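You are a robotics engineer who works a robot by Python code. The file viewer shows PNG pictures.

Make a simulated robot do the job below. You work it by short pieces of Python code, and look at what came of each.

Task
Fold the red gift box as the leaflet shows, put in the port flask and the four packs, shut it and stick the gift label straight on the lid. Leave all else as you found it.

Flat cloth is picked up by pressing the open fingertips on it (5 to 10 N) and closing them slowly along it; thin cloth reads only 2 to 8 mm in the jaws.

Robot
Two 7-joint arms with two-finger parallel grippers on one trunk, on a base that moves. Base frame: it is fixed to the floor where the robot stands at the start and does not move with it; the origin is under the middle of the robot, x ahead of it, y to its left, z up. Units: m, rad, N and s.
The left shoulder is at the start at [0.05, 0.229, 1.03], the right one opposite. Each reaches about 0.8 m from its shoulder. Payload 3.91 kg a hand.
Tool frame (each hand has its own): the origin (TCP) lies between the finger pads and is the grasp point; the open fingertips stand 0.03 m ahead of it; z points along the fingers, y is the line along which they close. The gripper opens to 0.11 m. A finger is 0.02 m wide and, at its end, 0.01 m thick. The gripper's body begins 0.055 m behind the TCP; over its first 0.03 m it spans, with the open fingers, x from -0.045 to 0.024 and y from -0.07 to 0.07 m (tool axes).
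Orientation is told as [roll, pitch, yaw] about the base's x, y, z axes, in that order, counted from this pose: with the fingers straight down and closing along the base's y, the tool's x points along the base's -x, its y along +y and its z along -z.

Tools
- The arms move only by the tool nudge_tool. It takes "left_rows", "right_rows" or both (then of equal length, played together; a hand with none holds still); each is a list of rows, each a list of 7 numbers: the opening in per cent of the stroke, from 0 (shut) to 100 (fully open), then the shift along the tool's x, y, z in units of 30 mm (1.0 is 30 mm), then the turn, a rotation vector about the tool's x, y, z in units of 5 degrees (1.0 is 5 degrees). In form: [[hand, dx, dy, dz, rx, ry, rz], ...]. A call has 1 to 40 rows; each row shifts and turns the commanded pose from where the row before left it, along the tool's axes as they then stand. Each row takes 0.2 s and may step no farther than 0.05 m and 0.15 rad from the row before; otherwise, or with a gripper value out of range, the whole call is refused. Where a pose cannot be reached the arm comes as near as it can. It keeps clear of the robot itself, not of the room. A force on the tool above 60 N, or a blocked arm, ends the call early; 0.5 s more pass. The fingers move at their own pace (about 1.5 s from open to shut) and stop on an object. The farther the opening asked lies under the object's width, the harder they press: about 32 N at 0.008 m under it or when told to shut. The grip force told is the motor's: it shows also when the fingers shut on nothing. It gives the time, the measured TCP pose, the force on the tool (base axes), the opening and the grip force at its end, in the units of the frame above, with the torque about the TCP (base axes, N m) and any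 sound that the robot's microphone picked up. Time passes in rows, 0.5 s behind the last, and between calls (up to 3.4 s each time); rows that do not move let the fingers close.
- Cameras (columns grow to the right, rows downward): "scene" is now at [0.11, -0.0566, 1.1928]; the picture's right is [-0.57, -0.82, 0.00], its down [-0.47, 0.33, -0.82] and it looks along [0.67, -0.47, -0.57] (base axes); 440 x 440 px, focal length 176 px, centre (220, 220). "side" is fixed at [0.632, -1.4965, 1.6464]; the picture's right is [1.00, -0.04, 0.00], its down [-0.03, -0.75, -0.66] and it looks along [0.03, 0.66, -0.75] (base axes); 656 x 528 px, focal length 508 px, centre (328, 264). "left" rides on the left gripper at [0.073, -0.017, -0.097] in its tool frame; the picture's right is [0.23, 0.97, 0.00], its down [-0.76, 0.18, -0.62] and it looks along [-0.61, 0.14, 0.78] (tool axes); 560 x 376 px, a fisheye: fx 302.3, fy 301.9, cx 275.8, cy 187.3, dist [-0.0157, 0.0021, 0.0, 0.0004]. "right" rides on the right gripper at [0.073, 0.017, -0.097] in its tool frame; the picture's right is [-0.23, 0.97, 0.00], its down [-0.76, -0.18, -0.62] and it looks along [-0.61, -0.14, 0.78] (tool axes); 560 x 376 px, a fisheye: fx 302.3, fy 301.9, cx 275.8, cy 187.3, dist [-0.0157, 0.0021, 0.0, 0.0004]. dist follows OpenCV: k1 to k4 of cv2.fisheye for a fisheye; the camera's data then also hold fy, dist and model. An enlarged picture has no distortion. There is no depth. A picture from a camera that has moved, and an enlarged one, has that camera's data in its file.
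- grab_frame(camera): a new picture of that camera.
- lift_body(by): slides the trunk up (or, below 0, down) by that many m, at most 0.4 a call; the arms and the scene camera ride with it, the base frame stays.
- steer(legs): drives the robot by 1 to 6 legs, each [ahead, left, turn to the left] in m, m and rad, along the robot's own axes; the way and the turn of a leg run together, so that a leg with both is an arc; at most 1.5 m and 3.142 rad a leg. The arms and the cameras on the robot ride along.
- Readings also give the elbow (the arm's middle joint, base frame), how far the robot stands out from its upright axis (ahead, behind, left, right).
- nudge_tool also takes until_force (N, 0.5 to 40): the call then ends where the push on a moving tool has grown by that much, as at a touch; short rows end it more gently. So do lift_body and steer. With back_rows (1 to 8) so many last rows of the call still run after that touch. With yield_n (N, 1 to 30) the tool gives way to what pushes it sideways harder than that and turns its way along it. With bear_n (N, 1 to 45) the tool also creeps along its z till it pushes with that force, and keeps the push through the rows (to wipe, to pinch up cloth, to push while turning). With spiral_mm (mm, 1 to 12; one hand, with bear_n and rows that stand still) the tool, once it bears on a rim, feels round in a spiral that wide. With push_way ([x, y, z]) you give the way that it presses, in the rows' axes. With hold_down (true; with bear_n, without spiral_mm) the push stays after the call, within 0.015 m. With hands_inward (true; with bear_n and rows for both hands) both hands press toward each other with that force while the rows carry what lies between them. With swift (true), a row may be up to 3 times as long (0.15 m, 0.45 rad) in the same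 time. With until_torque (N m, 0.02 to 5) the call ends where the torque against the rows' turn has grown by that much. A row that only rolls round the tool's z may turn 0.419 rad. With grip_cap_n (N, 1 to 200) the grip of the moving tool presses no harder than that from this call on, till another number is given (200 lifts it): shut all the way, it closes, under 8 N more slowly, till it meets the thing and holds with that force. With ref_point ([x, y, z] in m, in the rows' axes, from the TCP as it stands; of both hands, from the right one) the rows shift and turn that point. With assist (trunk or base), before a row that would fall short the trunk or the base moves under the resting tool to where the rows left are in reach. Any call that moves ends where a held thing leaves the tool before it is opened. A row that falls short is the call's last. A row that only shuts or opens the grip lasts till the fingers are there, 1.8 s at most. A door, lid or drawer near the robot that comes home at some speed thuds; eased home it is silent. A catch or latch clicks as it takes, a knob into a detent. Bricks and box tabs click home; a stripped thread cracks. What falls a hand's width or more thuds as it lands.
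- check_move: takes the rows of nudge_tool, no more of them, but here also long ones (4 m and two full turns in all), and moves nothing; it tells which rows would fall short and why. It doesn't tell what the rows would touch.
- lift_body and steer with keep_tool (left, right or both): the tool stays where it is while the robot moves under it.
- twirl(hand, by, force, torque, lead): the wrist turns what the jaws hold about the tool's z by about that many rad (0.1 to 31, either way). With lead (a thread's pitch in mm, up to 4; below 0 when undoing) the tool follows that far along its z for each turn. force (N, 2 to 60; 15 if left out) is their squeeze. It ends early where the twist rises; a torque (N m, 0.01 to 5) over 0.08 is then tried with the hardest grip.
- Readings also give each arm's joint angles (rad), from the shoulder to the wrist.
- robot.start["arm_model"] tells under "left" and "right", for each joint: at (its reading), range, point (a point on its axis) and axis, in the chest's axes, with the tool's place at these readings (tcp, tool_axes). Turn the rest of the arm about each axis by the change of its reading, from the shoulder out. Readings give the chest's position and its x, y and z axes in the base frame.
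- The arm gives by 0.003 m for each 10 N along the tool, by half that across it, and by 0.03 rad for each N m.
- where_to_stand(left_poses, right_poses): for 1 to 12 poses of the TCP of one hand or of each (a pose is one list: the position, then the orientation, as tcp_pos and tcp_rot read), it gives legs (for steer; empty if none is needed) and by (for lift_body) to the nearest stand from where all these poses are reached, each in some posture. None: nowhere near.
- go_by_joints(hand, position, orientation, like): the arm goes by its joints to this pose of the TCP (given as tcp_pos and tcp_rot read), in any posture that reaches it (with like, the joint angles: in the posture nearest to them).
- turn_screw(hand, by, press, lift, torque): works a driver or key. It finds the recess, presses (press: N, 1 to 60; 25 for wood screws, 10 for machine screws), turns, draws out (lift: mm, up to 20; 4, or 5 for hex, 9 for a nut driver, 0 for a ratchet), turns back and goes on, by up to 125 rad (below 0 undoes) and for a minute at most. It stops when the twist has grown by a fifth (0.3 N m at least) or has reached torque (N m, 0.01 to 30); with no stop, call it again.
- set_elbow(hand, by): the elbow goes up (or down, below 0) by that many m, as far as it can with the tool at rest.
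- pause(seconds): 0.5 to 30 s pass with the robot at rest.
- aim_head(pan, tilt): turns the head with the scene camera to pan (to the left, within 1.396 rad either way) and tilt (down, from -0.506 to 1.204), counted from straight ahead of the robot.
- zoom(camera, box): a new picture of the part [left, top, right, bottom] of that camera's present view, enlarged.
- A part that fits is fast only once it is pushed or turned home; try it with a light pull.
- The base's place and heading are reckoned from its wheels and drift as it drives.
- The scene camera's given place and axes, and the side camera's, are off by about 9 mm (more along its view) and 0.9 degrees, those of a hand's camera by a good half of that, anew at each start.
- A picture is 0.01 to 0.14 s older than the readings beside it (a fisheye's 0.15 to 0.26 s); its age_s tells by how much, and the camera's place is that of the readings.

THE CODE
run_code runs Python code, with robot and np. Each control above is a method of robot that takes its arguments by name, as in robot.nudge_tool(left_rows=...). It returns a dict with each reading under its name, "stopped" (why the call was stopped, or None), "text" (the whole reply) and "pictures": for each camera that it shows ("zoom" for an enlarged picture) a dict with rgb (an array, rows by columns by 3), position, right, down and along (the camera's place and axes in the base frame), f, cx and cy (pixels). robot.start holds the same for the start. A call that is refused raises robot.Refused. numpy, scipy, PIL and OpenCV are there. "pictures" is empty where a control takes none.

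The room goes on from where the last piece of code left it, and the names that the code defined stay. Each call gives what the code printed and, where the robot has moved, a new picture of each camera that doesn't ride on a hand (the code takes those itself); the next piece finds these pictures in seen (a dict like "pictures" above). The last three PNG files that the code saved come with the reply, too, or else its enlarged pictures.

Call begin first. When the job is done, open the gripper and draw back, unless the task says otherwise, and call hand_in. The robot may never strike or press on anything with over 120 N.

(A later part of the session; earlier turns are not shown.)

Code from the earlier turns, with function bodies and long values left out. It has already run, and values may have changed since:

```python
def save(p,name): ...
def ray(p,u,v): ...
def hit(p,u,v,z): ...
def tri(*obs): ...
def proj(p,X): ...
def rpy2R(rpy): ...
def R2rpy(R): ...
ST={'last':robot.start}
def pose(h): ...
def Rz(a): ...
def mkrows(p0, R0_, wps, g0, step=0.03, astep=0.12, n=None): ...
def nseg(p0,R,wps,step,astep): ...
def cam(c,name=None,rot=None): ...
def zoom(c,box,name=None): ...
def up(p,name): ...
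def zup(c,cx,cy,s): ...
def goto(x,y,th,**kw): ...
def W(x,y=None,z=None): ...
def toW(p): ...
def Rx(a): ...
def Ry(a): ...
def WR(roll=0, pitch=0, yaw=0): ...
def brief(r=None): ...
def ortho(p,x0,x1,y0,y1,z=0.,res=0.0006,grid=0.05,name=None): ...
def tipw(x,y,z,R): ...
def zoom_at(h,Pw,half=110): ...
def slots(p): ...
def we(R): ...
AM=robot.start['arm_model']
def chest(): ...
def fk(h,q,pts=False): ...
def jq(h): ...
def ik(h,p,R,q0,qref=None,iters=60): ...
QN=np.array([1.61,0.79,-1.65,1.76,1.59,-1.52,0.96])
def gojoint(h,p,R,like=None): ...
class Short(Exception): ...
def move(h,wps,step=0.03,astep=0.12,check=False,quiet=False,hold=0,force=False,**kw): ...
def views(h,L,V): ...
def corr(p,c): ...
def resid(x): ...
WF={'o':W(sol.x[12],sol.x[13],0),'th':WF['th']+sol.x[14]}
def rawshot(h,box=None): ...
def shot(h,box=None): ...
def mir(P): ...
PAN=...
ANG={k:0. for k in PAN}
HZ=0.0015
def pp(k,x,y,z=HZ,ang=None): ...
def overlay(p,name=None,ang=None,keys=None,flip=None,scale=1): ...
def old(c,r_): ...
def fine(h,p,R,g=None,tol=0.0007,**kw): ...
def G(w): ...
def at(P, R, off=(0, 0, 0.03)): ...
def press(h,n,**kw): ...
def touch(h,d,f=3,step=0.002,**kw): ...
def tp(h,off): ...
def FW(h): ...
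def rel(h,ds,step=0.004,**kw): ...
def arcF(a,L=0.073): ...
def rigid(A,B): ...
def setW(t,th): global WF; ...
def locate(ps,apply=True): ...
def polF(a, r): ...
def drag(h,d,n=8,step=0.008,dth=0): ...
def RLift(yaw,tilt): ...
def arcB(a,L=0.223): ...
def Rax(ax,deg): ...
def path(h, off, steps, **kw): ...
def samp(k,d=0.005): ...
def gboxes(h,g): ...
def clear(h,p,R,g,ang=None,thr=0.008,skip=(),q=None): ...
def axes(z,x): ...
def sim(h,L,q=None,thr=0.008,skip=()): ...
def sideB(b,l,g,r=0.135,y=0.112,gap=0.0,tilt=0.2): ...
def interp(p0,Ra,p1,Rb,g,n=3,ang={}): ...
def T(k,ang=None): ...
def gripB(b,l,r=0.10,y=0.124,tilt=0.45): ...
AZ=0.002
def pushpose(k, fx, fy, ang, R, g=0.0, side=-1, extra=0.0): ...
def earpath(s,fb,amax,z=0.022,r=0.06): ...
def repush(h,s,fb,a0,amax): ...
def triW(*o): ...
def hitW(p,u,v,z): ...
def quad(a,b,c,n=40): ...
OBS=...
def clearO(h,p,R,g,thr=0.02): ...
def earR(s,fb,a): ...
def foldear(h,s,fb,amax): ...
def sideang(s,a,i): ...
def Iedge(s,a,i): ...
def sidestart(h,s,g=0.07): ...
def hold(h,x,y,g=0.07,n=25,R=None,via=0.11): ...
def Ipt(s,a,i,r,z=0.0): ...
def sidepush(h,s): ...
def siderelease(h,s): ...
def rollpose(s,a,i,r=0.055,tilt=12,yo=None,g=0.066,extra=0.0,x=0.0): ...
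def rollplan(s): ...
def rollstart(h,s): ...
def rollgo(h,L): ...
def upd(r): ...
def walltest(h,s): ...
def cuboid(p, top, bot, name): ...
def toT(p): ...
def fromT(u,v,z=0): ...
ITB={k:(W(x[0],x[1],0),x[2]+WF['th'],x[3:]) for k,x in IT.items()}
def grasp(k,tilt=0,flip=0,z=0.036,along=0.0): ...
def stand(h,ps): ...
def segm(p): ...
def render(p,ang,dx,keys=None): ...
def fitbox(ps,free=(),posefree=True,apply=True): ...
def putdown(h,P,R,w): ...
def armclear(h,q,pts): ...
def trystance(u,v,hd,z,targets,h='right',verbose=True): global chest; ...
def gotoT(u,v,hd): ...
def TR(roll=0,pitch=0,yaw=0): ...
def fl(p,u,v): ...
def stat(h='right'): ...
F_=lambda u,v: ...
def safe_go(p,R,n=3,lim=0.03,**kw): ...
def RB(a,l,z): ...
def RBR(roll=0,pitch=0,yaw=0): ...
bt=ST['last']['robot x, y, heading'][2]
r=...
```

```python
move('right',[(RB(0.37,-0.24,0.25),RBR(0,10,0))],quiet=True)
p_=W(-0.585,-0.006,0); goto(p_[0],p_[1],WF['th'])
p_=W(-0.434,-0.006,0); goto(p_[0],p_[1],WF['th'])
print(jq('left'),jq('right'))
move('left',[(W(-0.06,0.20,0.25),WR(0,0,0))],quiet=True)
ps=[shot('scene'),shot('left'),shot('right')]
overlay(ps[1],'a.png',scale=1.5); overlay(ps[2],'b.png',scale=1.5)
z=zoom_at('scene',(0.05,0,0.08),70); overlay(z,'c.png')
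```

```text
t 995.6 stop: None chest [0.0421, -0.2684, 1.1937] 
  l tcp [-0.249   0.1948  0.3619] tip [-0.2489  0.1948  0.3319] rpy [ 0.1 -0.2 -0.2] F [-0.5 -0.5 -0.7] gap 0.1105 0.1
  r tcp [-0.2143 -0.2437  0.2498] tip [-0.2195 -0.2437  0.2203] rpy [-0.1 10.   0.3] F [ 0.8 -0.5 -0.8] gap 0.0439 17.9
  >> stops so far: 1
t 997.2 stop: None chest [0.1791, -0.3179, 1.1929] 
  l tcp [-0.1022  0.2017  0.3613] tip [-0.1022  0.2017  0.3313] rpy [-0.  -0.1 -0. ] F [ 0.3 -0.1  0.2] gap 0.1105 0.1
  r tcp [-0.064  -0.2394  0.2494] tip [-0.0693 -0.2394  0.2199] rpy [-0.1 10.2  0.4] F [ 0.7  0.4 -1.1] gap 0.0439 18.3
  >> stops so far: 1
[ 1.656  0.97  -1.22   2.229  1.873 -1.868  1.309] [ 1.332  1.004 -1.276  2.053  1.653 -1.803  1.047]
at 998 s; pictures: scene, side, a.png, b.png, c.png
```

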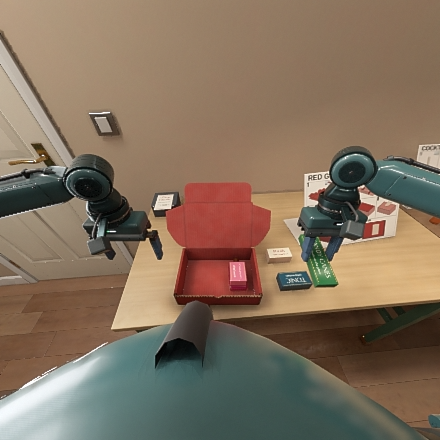

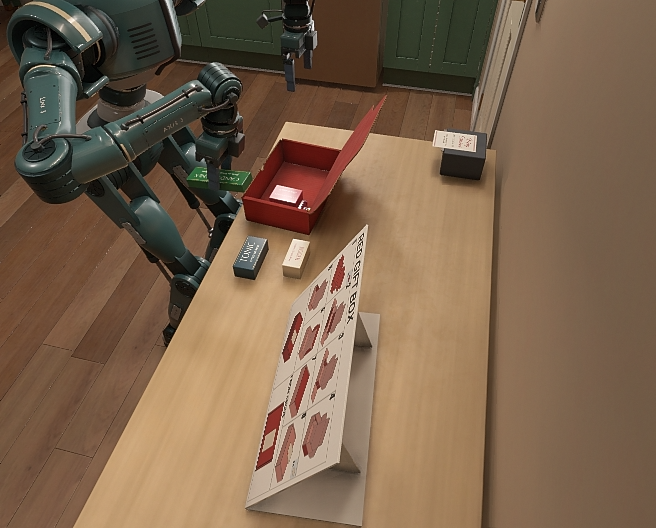

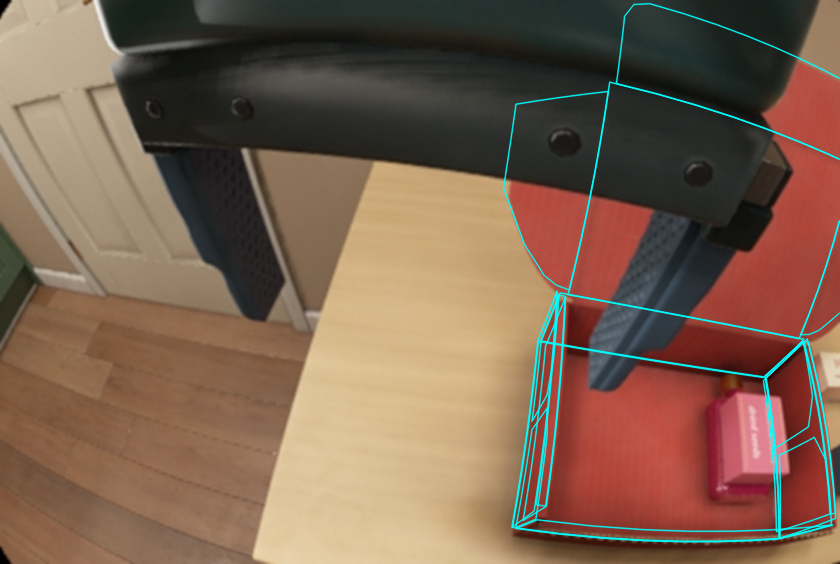

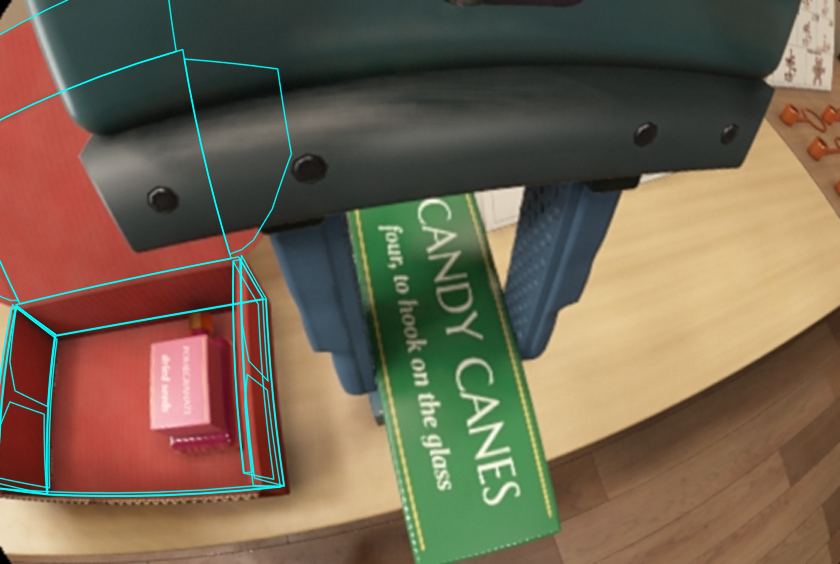

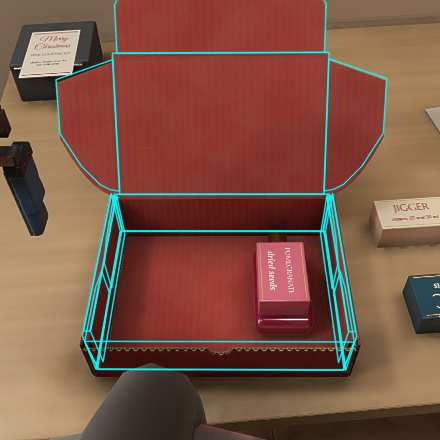

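```python
oldo=WF['o'].copy(); oldth=WF['th']
ps=[z,shot('left'),shot('right')]
fitbox(ps,free=('lid',))
z=zoom_at('scene',(0.05,0,0.08),70); overlay(z,'c.png',scale=2)
zl=zoom_at('left',(0.0,0,0.04),120); overlay(zl,'a.png',scale=1.5)
print(WF['o']-oldo, ANG)
print(gboxes('right',0.044))
```

```text
fit shift [-0.0046 -0.0011] deg 0.32 {'lid': np.float64(-31.5)} cost 10750 8737
[-0.0047  0.0006  0.    ] {'base': 0.0, 'F': 86.5, 'B': 90, 'lid': np.float64(-31.53869846617002), 'tuck': 0.0, 'eFL': 90, 'eBL': 90, 'SL': 90, 'PL': 90.0, 'IL': 90.0, 'DL': 0.0, 'eFR': 90, 'eBR': 90, 'SR': 90, 'PR': 90.0, 'IR': 90.0, 'DR': 0.0}
{'tip+': ([-0.01, 0.01], [0.022, 0.032], [0.004, 0.03]), 'fin+': ([-0.012, 0.012], [0.022, 0.0365], [-0.042, 0.004]), 'blk+': ([-0.013, 0.013], [0.022, 0.038], [-0.055, -0.042]), 'tip-': ([-0.01, 0.01], [-0.032, -0.022], [0.004, 0.03]), 'fin-': ([-0.012, 0.012], [-0.0365, -0.022], [-0.042, 0.004]), 'blk-': ([-0.013, 0.013], [-0.038, -0.022], [-0.055, -0.042]), 'palm': ([-0.024, 0.024], [-0.07, 0.07], [-0.085, -0.055]), 'body': ([-0.028, 0.028], [-0.066, 0.066], [-0.125, -0.085]), 'pod': ([-0.048, -0.02], [-0.03, 0.03], [-0.125, -0.065]), 'wrist': ([-0.043, 0.043], [-0.043, 0.043], [-0.235, -0.125]), 'cam': ([0.058, 0.105], [-0.006999999999999999, 0.041], [-0.13, -0.085]), 'stalk': ([0.03, 0.08], [0.005000000000000001, 0.029], [-0.145, -0.11])}
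at 998 s; pictures: c.png, a.png
```

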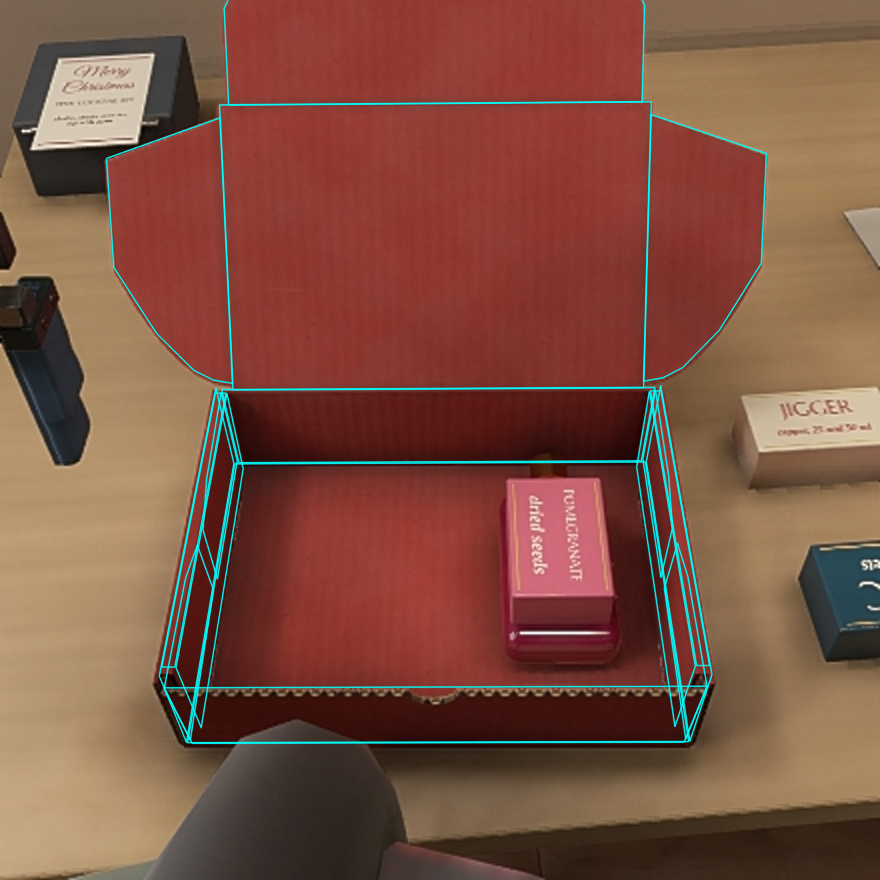

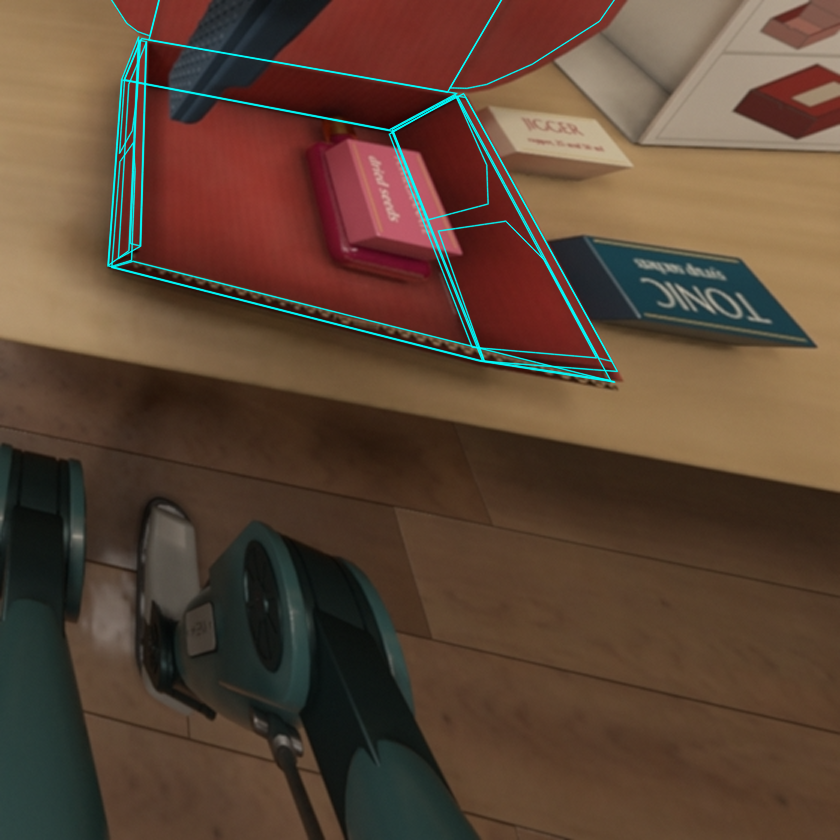

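```python
move('left',[(W(-0.06,0.30,0.22),WR(0,0,0))],quiet=True)
R=WR(0,18,0); Pg=np.array([0.009,0.014,0.011])
for dz in (0.13,0.09,0.05,0): print(clear('right',at(Pg+[0,0,dz],R),R,0.051,thr=0.02))
move('right',[(at([-0.02,-0.1,0.17],R),R),(at(Pg+[0,0,0.12],R),R)],step=0.02,quiet=True)
fine('right',at(Pg+[0,0,0.085],R),R); print(jq('right'))
z=zoom_at('scene',(0.0,0,0.08),70); save(z,'c.png')
zl=zoom_at('left',(0.0,0,0.06),120); up(zl,'a.png')
p=shot('right'); overlay(p,'b.png',scale=1.5)
```

```text
[]
[]
[]
[('tip+', 'base', 5), ('tip-', 'base', 5), ('pod', 'B', 11), ('pod', 'lid', 6), ('tip+', 'table', 8), ('tip-', 'table', 8)]
[ 1.222  0.084 -1.45   1.154  1.494 -1.667  1.059]
at 1004 s; pictures: scene, side, c.png, a.png, b.png
```

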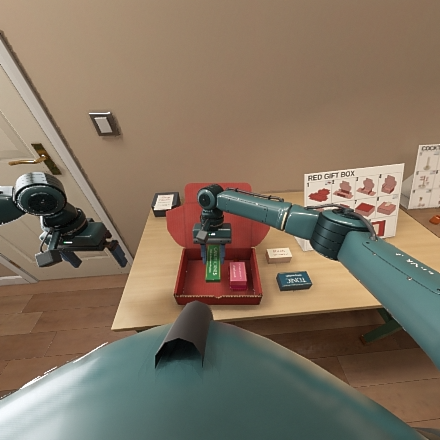

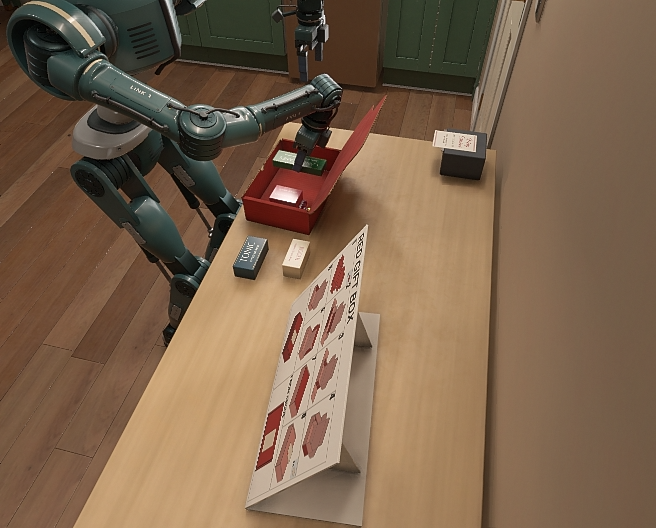

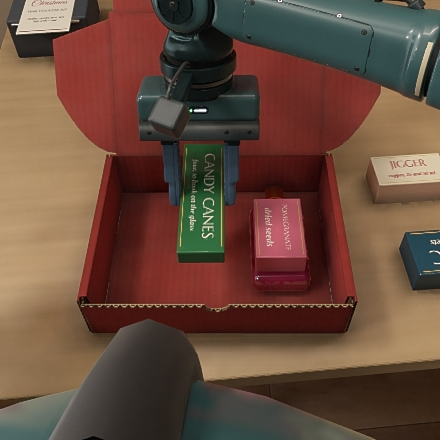

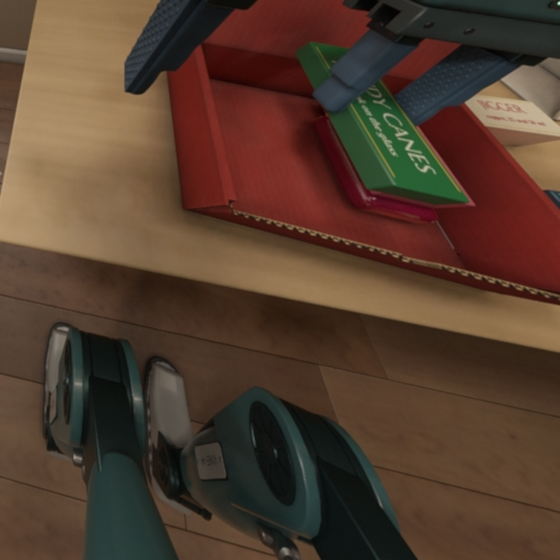

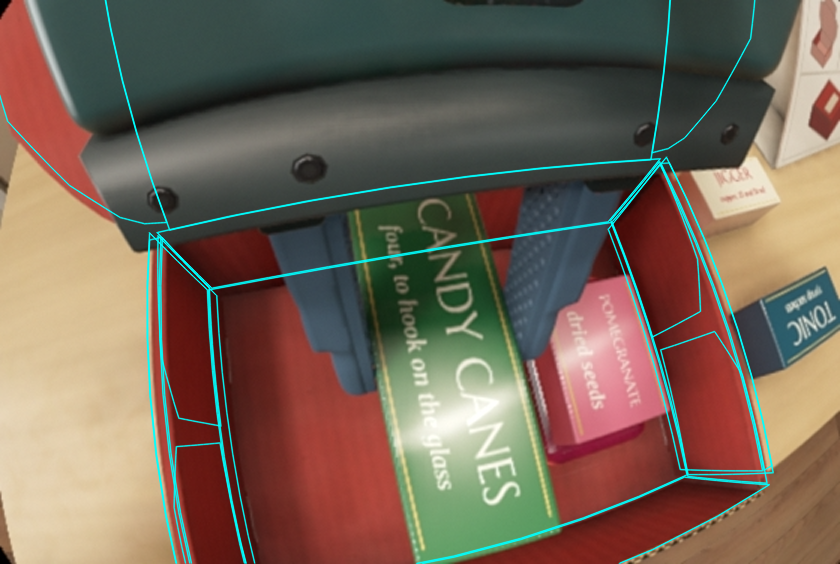

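```python
for uv in[(420,562),(558,530)]: print(hitW(p,560-uv[0]/1.5,376-uv[1]/1.5,0.109))
Pg=np.array([0.006,0.013,0.011])
r=move('right',[(at(Pg+[0,0,0.04],R),R)],step=0.005,quiet=True,until_force=5)
print(r['stopped'])
if not r['stopped']: putdown('right',Pg,R,0.045)
z=zoom_at('scene',(0.0,0,0.08),70); save(z,'c.png')
p=shot('right'); up(p,'b.png')
```

```text
[-0.0545  0.0352  0.109 ]
[-0.056  -0.0054  0.109 ]
None
down [0.0065 0.0108 0.0101] [0.4 1.3 1.4] True
at 1015 s; pictures: scene, side, c.png, b.png
```

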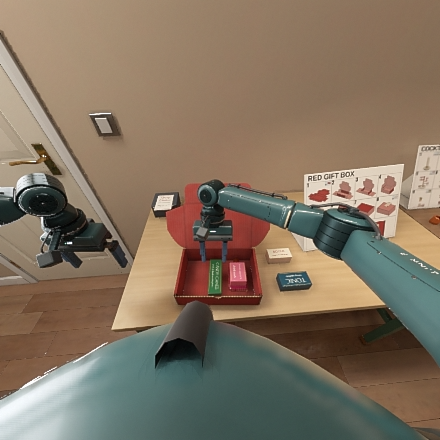

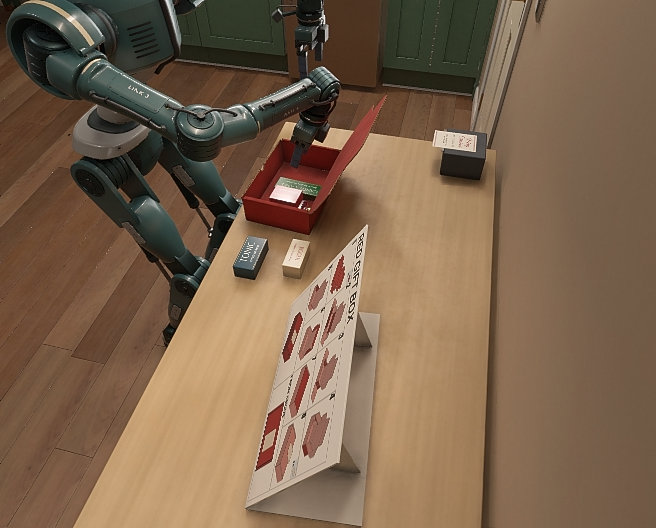

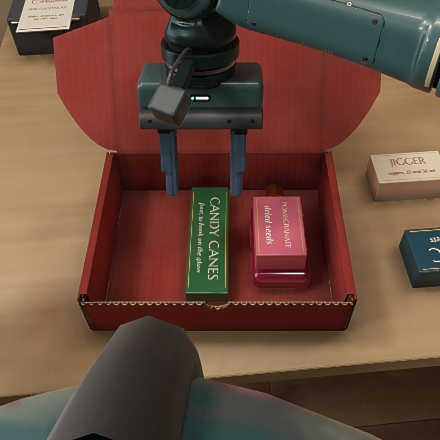

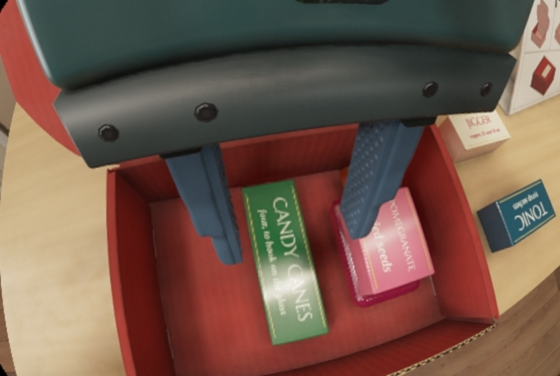

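```python
for k in('tonic','jig'): print(k,toW(ITB[k][0]),np.degrees(ITB[k][1]-WF['th']))
R9=WR(0,0,94)
move('right',[(at([-0.02,-0.05,0.15],WR(0,5,0)),WR(0,5,0),G(0.072)),(at([-0.02,-0.25,0.13],R9),R9)],step=0.025,quiet=True,hold=2)
print(jq('right'))
pt=shot('right',[130,0,430,300]); up(pt,'a.png')
z=zoom_at('scene',(0.03,-0.25,0.02),45); save(z,'c.png')
```

```text
tonic [-0.0156 -0.25    0.    ] 94.15967384890396
jig [ 0.0875 -0.2204  0.    ] 94.15967384890396
[ 1.279  1.016 -1.511  1.979  1.353 -1.463 -0.679]
at 1019 s; pictures: scene, side, a.png, c.png
```

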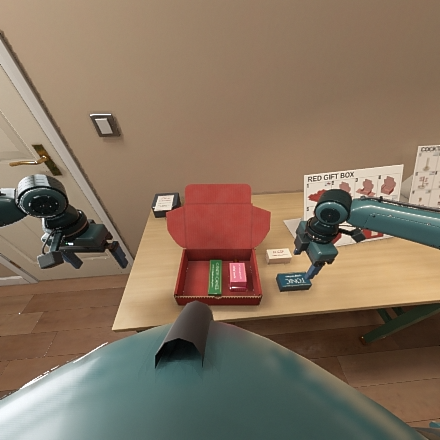

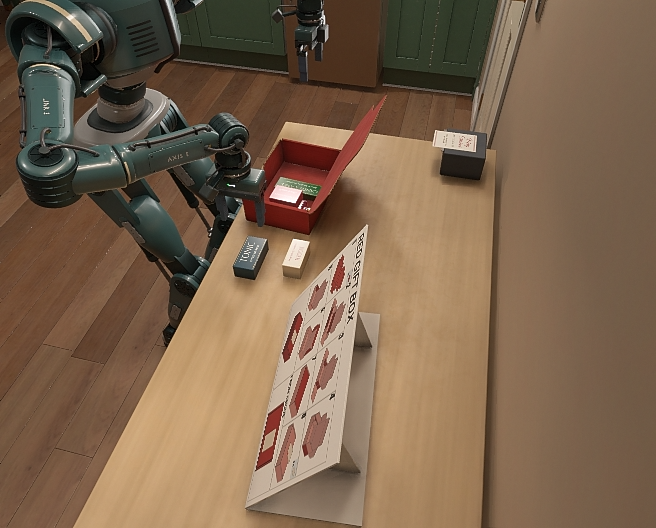

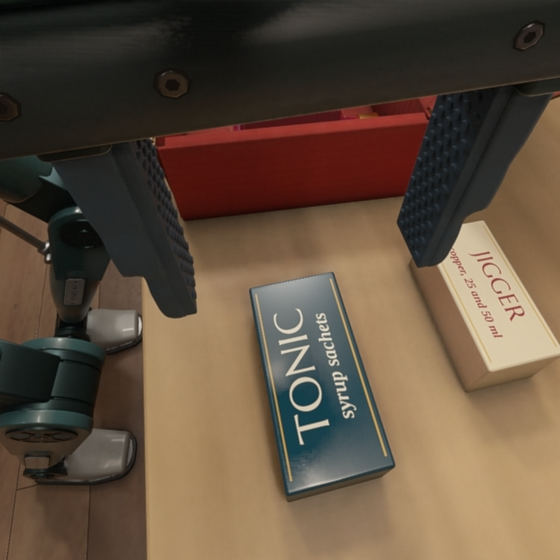

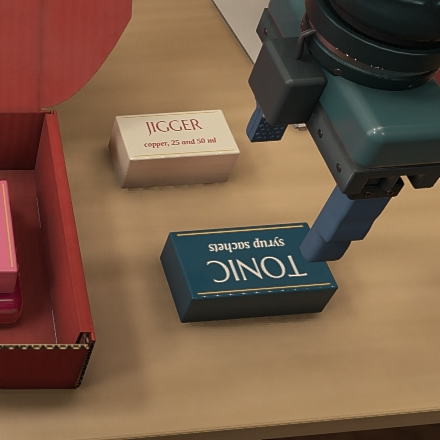

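```python
Pt=np.array([hitW(pt,*F_(*uv),0.035) for uv in[(250,288),(333,272),(395,466),(286,495)]]); print(Pt, Pt.mean(0))
d=(Pt[0]+Pt[1]-Pt[2]-Pt[3])/2; yt=np.degrees(np.arctan2(d[1],d[0])); print(yt,np.linalg.norm(d))
Pj=np.array([hitW(z,*uv,0.040) for uv in[(115,116),(220,109),(240,152),(129,160)]]); print(Pj,Pj.mean(0))
print(np.array([hitW(z,*uv,0.035) for uv in[(168,233),(309,223),(339,286),(192,299)]]).mean(0))
ct=Pt.mean(0); Rt=WR(0,0,yt)
move('right',[(at([ct[0],ct[1],0.06],Rt),Rt,G(0.07))],step=0.02,quiet=True)
fine('right',at([ct[0],ct[1],0.045],Rt),Rt)
r=move('right',[(at([ct[0],ct[1],0.012],Rt),Rt)],step=0.006,quiet=True,until_force=6); print(r['stopped'])
if not r['stopped']:
    fine('right',at([ct[0],ct[1],0.012],Rt),Rt); z0=tp('right',(0,0,0.03)); print(z0)
    move('right',[(None,None,0)],hold=5,grip_cap_n=18,quiet=True)
    rel('right',[(0,0,0.03),(0,0,0.12)],step=0.015); brief()
p=shot('right'); up(p,'b.png')
```

```text
[[-0.0424 -0.2079  0.035 ]
 [ 0.0056 -0.2047  0.035 ]
 [ 0.0129 -0.3023  0.035 ]
 [-0.0357 -0.3058  0.035 ]] [-0.0149 -0.2552  0.035 ]
94.12149990565173 0.09799452641377544
[[ 0.1051 -0.1827  0.04  ]
 [ 0.1114 -0.2667  0.04  ]
 [ 0.0706 -0.2702  0.04  ]
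 [ 0.0639 -0.1853  0.04  ]] [ 0.0877 -0.2262  0.04  ]
[-0.0142 -0.2544  0.035 ]
None
[-0.0145 -0.2555  0.0124]
t 1028.7 stop: None chest [0.1805, -0.3174, 1.1899] 
  l tcp [-0.0587  0.3003  0.2209] tip [-0.0586  0.3003  0.1909] rpy [ 0.  -0.2  0.2] F [ 0.3 -0.4  0. ] gap 0.1105 0.0
  r tcp [-0.0141 -0.2556  0.1626] tip [-0.014  -0.2556  0.1326] rpy [-0.1  0.1 94.1] F [-0.2 -0.2 -1.7] gap 0.0497 15.5
  >> stops so far: 1
at 1029 s; pictures: scene, side, b.png
```

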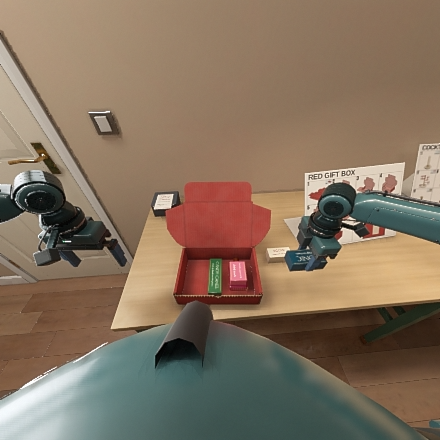

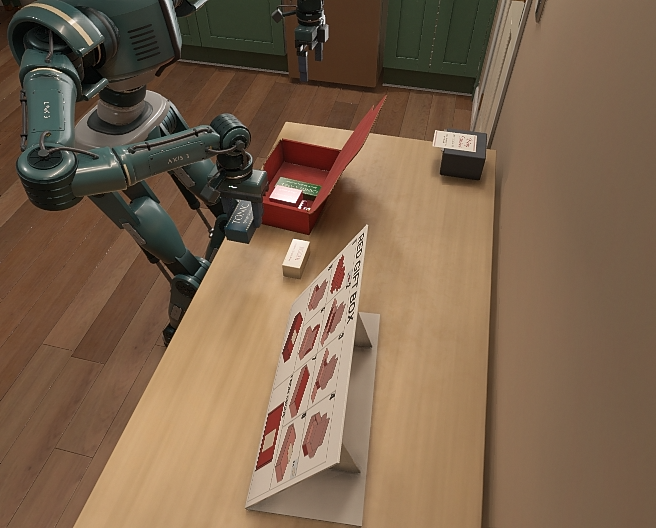

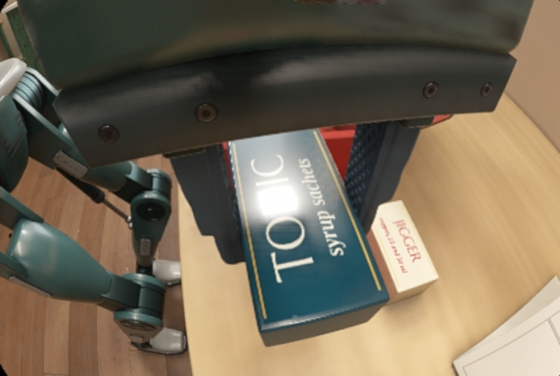

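```python
zb=zoom_at('scene',(0.0,0,0.04),50); save(zb,'c.png')
R=WR(0,0,0); Pg=np.array([0.012,0.012,0.024+0.0124])
print(clear('right',at(Pg,R),R,0.057,thr=0.02))
move('right',[(at([-0.02,-0.2,0.14],WR(0,0,45)),WR(0,0,45)),(at(Pg+[0,0,0.09],R),R)],step=0.02,quiet=True)
fine('right',at(Pg+[0,0,0.06],R),R)
z=zoom_at('scene',(0.0,0,0.04),50); save(z,'a.png')
```

```text
[]
at 1035 s; pictures: scene, side, c.png, a.png
```

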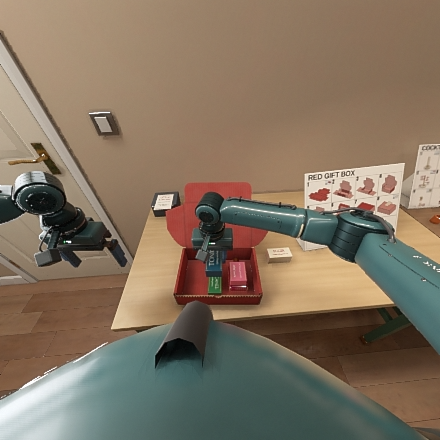

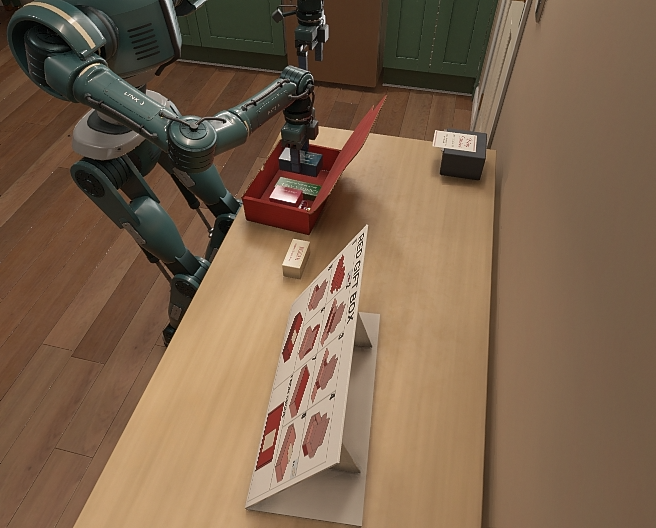

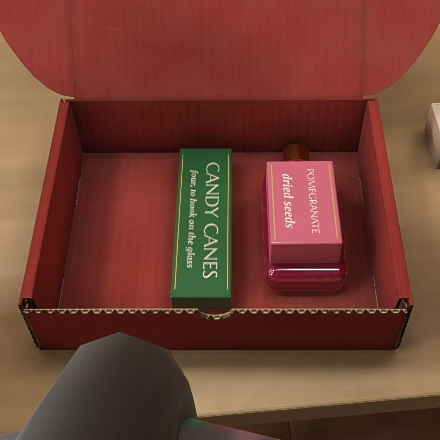

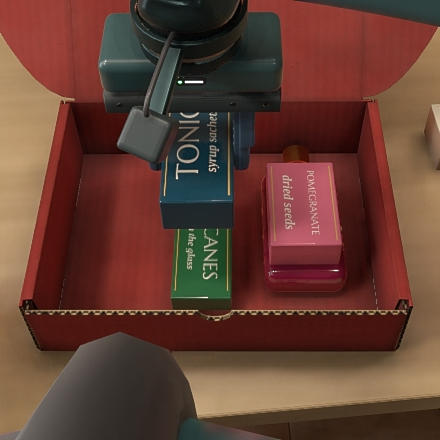

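```python
print(np.array([hitW(zb,*uv,0.024) for uv in[(179,149),(232,149),(231,297),(171,297)]]))
putdown('right',Pg,R,0.050)
z=zoom_at('scene',(0.0,0,0.04),50); save(z,'a.png')
cj=Pj.mean(0)+[-0.0007,-0.0008,0]; Rj=WR(0,0,94.3)
print(clear('right',at([cj[0],cj[1],0.014],Rj),Rj,0.062,thr=0.03), clearO('right',at([cj[0],cj[1],0.014],Rj),Rj,0.062,0.04))
```

```text
[[ 0.0701  0.0343  0.024 ]
 [ 0.0698 -0.0107  0.024 ]
 [-0.0582 -0.0093  0.024 ]
 [-0.0581  0.0343  0.024 ]]
down [0.0121 0.0111 0.0358] [-1.1 -0.5 -1.5] True
[('palm', 'DR', 18), ('body', 'DR', 11), ('pod', 'DR', 2), ('wrist', 'DR', 12), ('tip+', 'table', 14), ('tip-', 'table', 14)] []
at 1045 s; pictures: scene, side, a.png
```

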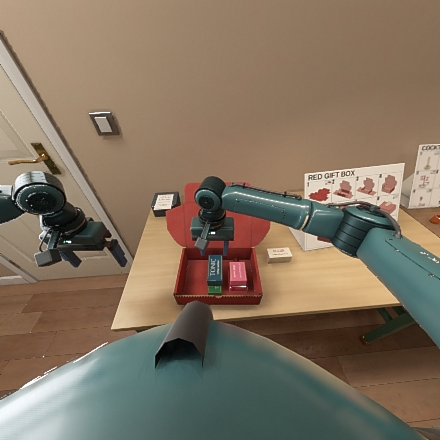

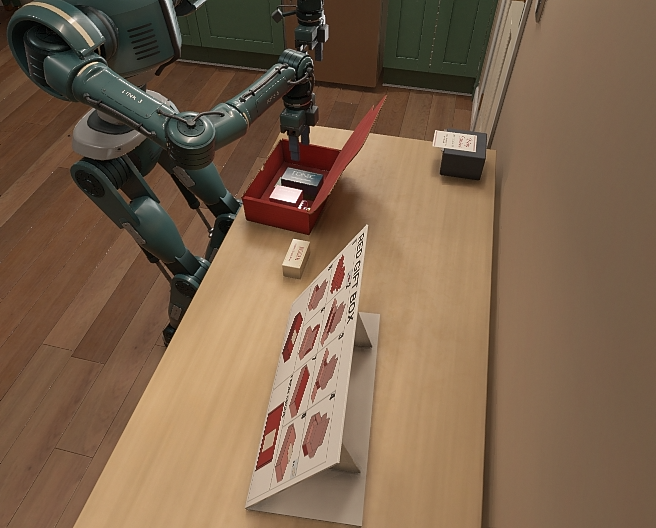

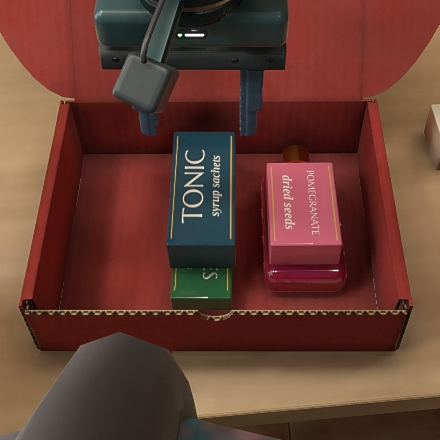

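```python
Rj=WR(0,-12,94.3); Pq=np.array([cj[0],cj[1]-0.002,0.016])
for dz in (0,0.03,0.06,0.1): print(clear('right',at(Pq+[0,0,dz],Rj),Rj,0.064,thr=0.03), clearO('right',at(Pq+[0,0,dz],Rj),Rj,0.064,0.04))
q,e,a=ik('right',at(Pq,Rj),Rj,QN); print(q.round(2),e,armclear('right',q,OBS['leaflet']))
move('right',[(at([-0.02,-0.1,0.14],WR(0,0,30)),WR(0,0,30),G(0.064)),(at([-0.01,-0.24,0.10],Rj),Rj),(at(Pq+[0,-0.005,0.07],Rj),Rj)],step=0.02,quiet=True,hold=2)
stat()
pj=shot('right',[130,0,430,300]); up(pj,'a.png')
```

```text
[('pod', 'DR', 21), ('tip+', 'table', 14), ('tip-', 'table', 14)] []
[('pod', 'DR', 21)] []
[] []
[] []
[ 1.04  0.7  -1.34  1.29  1.41 -1.24 -1.13] 5.661048867003676e-16 0.10673003018373207
T [ 0.1882 -0.5666  0.1164] q [ 1.21  0.78 -1.42  1.42  1.51 -1.32 -1.05] elbow [-0.074 -0.744  0.351] arm clear 0.137 [] F [0.8 0.3 1. ]
at 1049 s; pictures: scene, side, a.png
```

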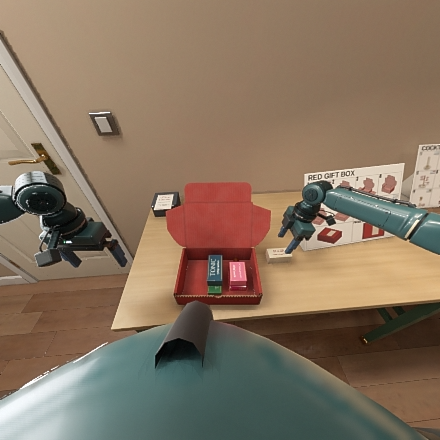

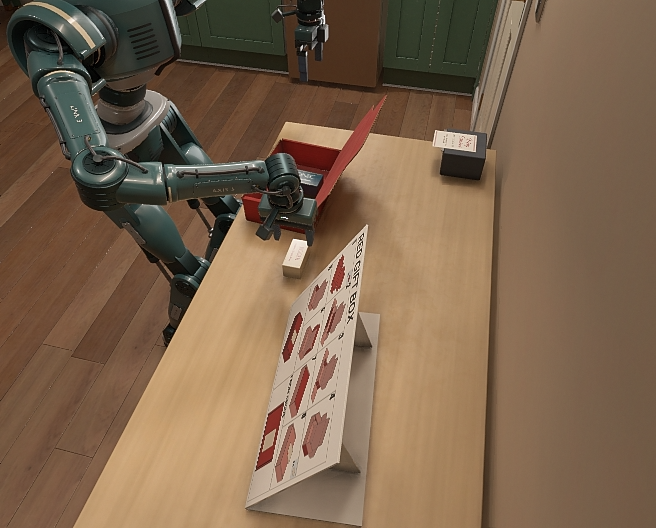

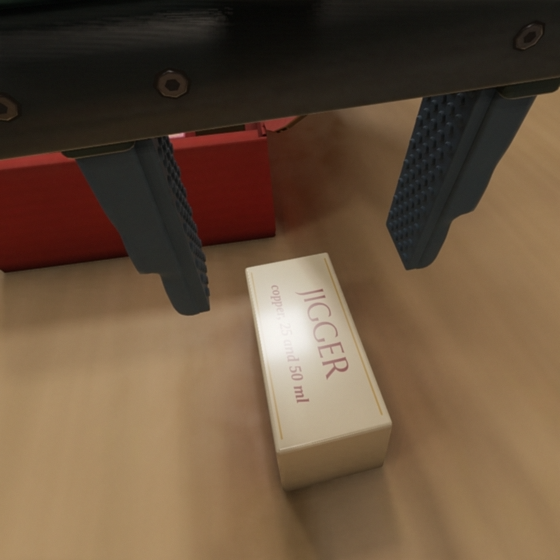

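```python
Pj=np.array([hitW(pj,*F_(*uv),0.040) for uv in[(246,268),(327,252),(391,423),(277,451)]]); print(Pj,Pj.mean(0))
d=(Pj[0]+Pj[1]-Pj[2]-Pj[3])/2; yj=np.degrees(np.arctan2(d[1],d[0])); print(yj,np.linalg.norm(d))
cj=Pj.mean(0); Rj=WR(0,-12,yj); Pq=np.array([cj[0],cj[1]+0.001,0.022])
fine('right',at(Pq+[0,-0.004,0.03],Rj),Rj)
r=move('right',[(at(Pq,Rj),Rj)],step=0.006,quiet=True,until_force=6); print(r['stopped'])
if not r['stopped']:
    fine('right',at(Pq,Rj),Rj); print(tp('right',(0,0,0.03)))
    move('right',[(None,None,0)],hold=5,grip_cap_n=18,quiet=True)
    rel('right',[(0,-0.003,0.03),(-0.08,-0.015,0.12)],step=0.015); brief()
    R=WR(0,-12,0); Pg=np.array([0.014,0.0765,0.025])
    print(clear('right',at(Pg,R),R,0.047,thr=0.02))
    move('right',[(at([-0.01,-0.1,0.15],WR(0,-12,30)),WR(0,-12,30)),(at(Pg+[0,0,0.11],R),R)],step=0.02,quiet=True)
    fine('right',at(Pg+[0,0,0.075],R),R); print(jq('right'))
z=zoom_at('scene',(0.0,0.04,0.04),50); save(z,'a.png')
p=shot('right'); overlay(p,'b.png',scale=1.5)
```

```text
[[ 0.0647 -0.1894  0.04  ]
 [ 0.1047 -0.1864  0.04  ]
 [ 0.11   -0.2689  0.04  ]
 [ 0.07   -0.2715  0.04  ]] [ 0.0874 -0.2291  0.04  ]
93.6891896039234 0.0824751406218741
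None
[ 0.0895 -0.2279  0.0222]
t 1060.2 stop: None chest [0.1805, -0.3175, 1.1928] 
  l tcp [-0.0588  0.3003  0.221 ] tip [-0.0587  0.3003  0.191 ] rpy [ 0.  -0.2  0.2] F [-0.8  0.7  0.2] gap 0.1105 0.0
  r tcp [ 0.0087 -0.2516  0.1741] tip [ 0.0083 -0.2454  0.1447] rpy [ -0.1 -11.9  93.5] F [-0.9  0.6 -0.8] gap 0.0409 18.4
  >> stops so far: 1
[('tip+', 'base', 20), ('tip-', 'base', 20), ('tip+', 'eFL', 15), ('fin+', 'eFL', 9), ('tip+', 'eBL', 14), ('fin+', 'eBL', 9), ('tip+', 'SL', 16), ('fin+', 'SL', 11), ('blk+', 'SL', 19), ('fin+', 'PL', 5), ('blk+', 'PL', 16), ('tip+', 'IL', 9), ('fin+', 'IL', 5), ('blk+', 'IL', 16)]
[ 1.185  0.028 -1.492  1.487  0.976 -1.571  1.428]
at 1067 s; pictures: scene, side, a.png, b.png
```

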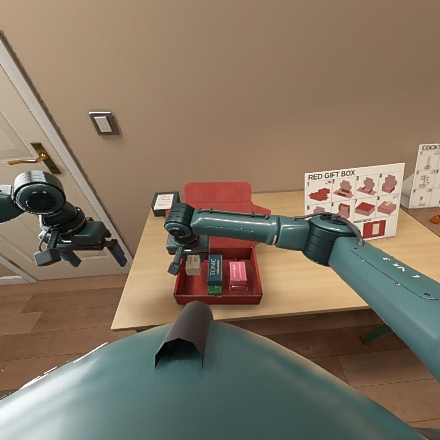

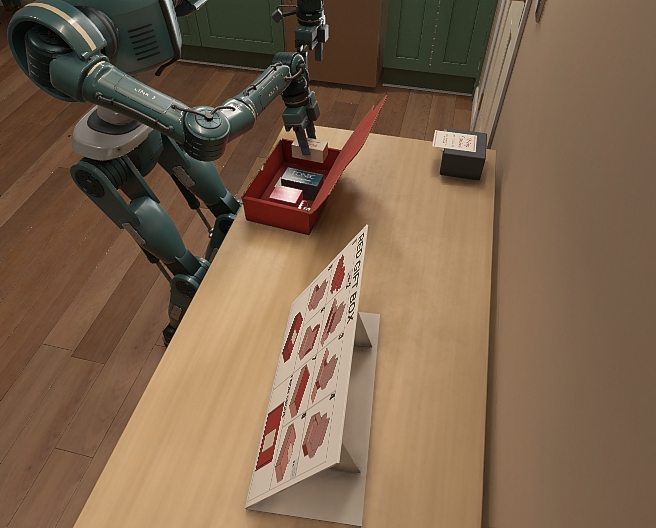

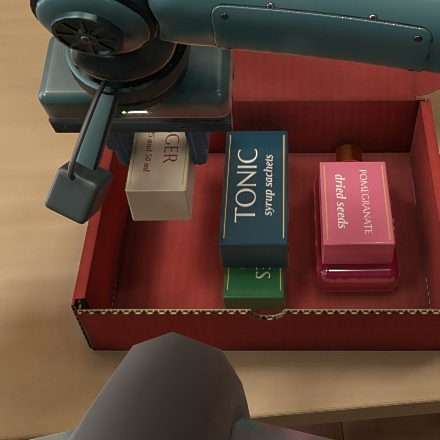

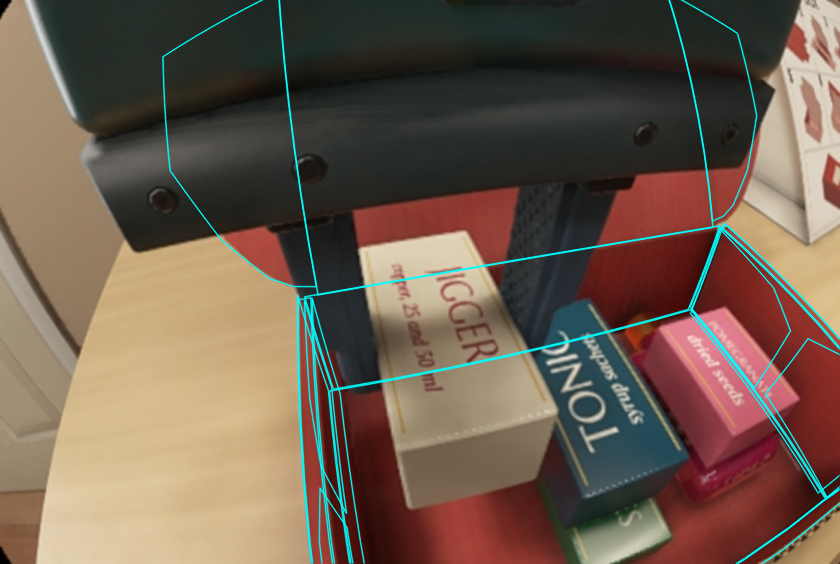

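```python
Pg=np.array([0.014,0.0775,0.025])
r=move('right',[(at(Pg+[0,0,0.04],R),R)],step=0.004,quiet=True,until_force=5); print(r['stopped'],tp('right',(0,0,0.03)))
if not r['stopped']:
    fine('right',at(Pg+[0,0,0.035],R),R)
    putdown('right',Pg,R,0.0395)
move('right',[(at([-0.05,-0.2,0.2],WR(0,0,0)),WR(0,0,0))],quiet=True)
z=zoom_at('scene',(0.0,0.0,0.04),50); save(z,'a.png')
for k in PAN: print(k,PAN[k])
print(AZ,HZ)
```

```text
None [0.0131 0.0779 0.0632]
down [0.0153 0.077  0.0258] [-0.  -0.4  1. ] True
base (None, None, None, [(-0.084, -0.127), (0.084, -0.127), (0.084, 0.127), (-0.084, 0.127)])
F ('base', (-0.084, 0), (0, 1), [(-0.084, -0.1245), (-0.157, -0.1245), (-0.157, 0.1245), (-0.084, 0.1245)])
B ('base', (0.084, 0), (0, -1), [(0.084, -0.1245), (0.156, -0.1245), (0.156, 0.1245), (0.084, 0.1245)])
lid ('B', (0.156, 0), (0, -1), [(0.156, -0.118), (0.32, -0.118), (0.32, 0.118), (0.156, 0.118)])
tuck ('lid', (0.32, 0), (0, -1), [(0.32, -0.113), (0.372, -0.113), (0.383, -0.107), (0.387, -0.095), (0.387, 0.095), (0.383, 0.107), (0.372, 0.113), (0.32, 0.113)])
eFL ('F', (0, 0.1245), (1, 0), [(-0.087, 0.1245), (-0.087, 0.204), (-0.139, 0.204), (-0.151, 0.18), (-0.155, 0.1245)])
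eBL ('B', (0, 0.1245), (1, 0), [(0.087, 0.1245), (0.087, 0.204), (0.138, 0.204), (0.15, 0.18), (0.154, 0.1245)])
SL ('base', (0, 0.127), (1, 0), [(-0.084, 0.127), (0.084, 0.127), (0.084, 0.201), (-0.084, 0.201)])
PL ('SL', (0, 0.201), (1, 0), [(-0.08, 0.201), (0.08, 0.201), (0.08, 0.207), (-0.08, 0.207)])
IL ('PL', (0, 0.207), (1, 0), [(-0.08, 0.207), (0.08, 0.207), (0.078, 0.278), (-0.078, 0.278)])
DL ('lid', (0, 0.118), (1, 0), [(0.16, 0.118), (0.162, 0.129), (0.168, 0.14), (0.19, 0.16), (0.229, 0.182), (0.291, 0.182), (0.313, 0.118)])
eFR ('F', (0, -0.1245), (-1, 0), [(-0.087, -0.1245), (-0.087, -0.204), (-0.139, -0.204), (-0.151, -0.18), (-0.155, -0.1245)])
eBR ('B', (0, -0.1245), (-1, 0), [(0.087, -0.1245), (0.087, -0.204), (0.138, -0.204), (0.15, -0.18), (0.154, -0.1245)])
SR ('base', (0, -0.127), (-1, 0), [(-0.084, -0.127), (0.084, -0.127), (0.084, -0.201), (-0.084, -0.201)])
PR ('SR', (0, -0.201), (-1, 0), [(-0.08, -0.201), (0.08, -0.201), (0.08, -0.207), (-0.08, -0.207)])
IR ('PR', (0, -0.207), (-1, 0), [(-0.08, -0.207), (0.08, -0.207), (0.078, -0.278), (-0.078, -0.278)])
DR ('lid', (0, -0.118), (-1, 0), [(0.16, -0.118), (0.162, -0.129), (0.168, -0.14), (0.19, -0.16), (0.229, -0.182), (0.291, -0.182), (0.313, -0.118)])
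0.002 0.0015
at 1081 s; pictures: scene, side, a.png
```

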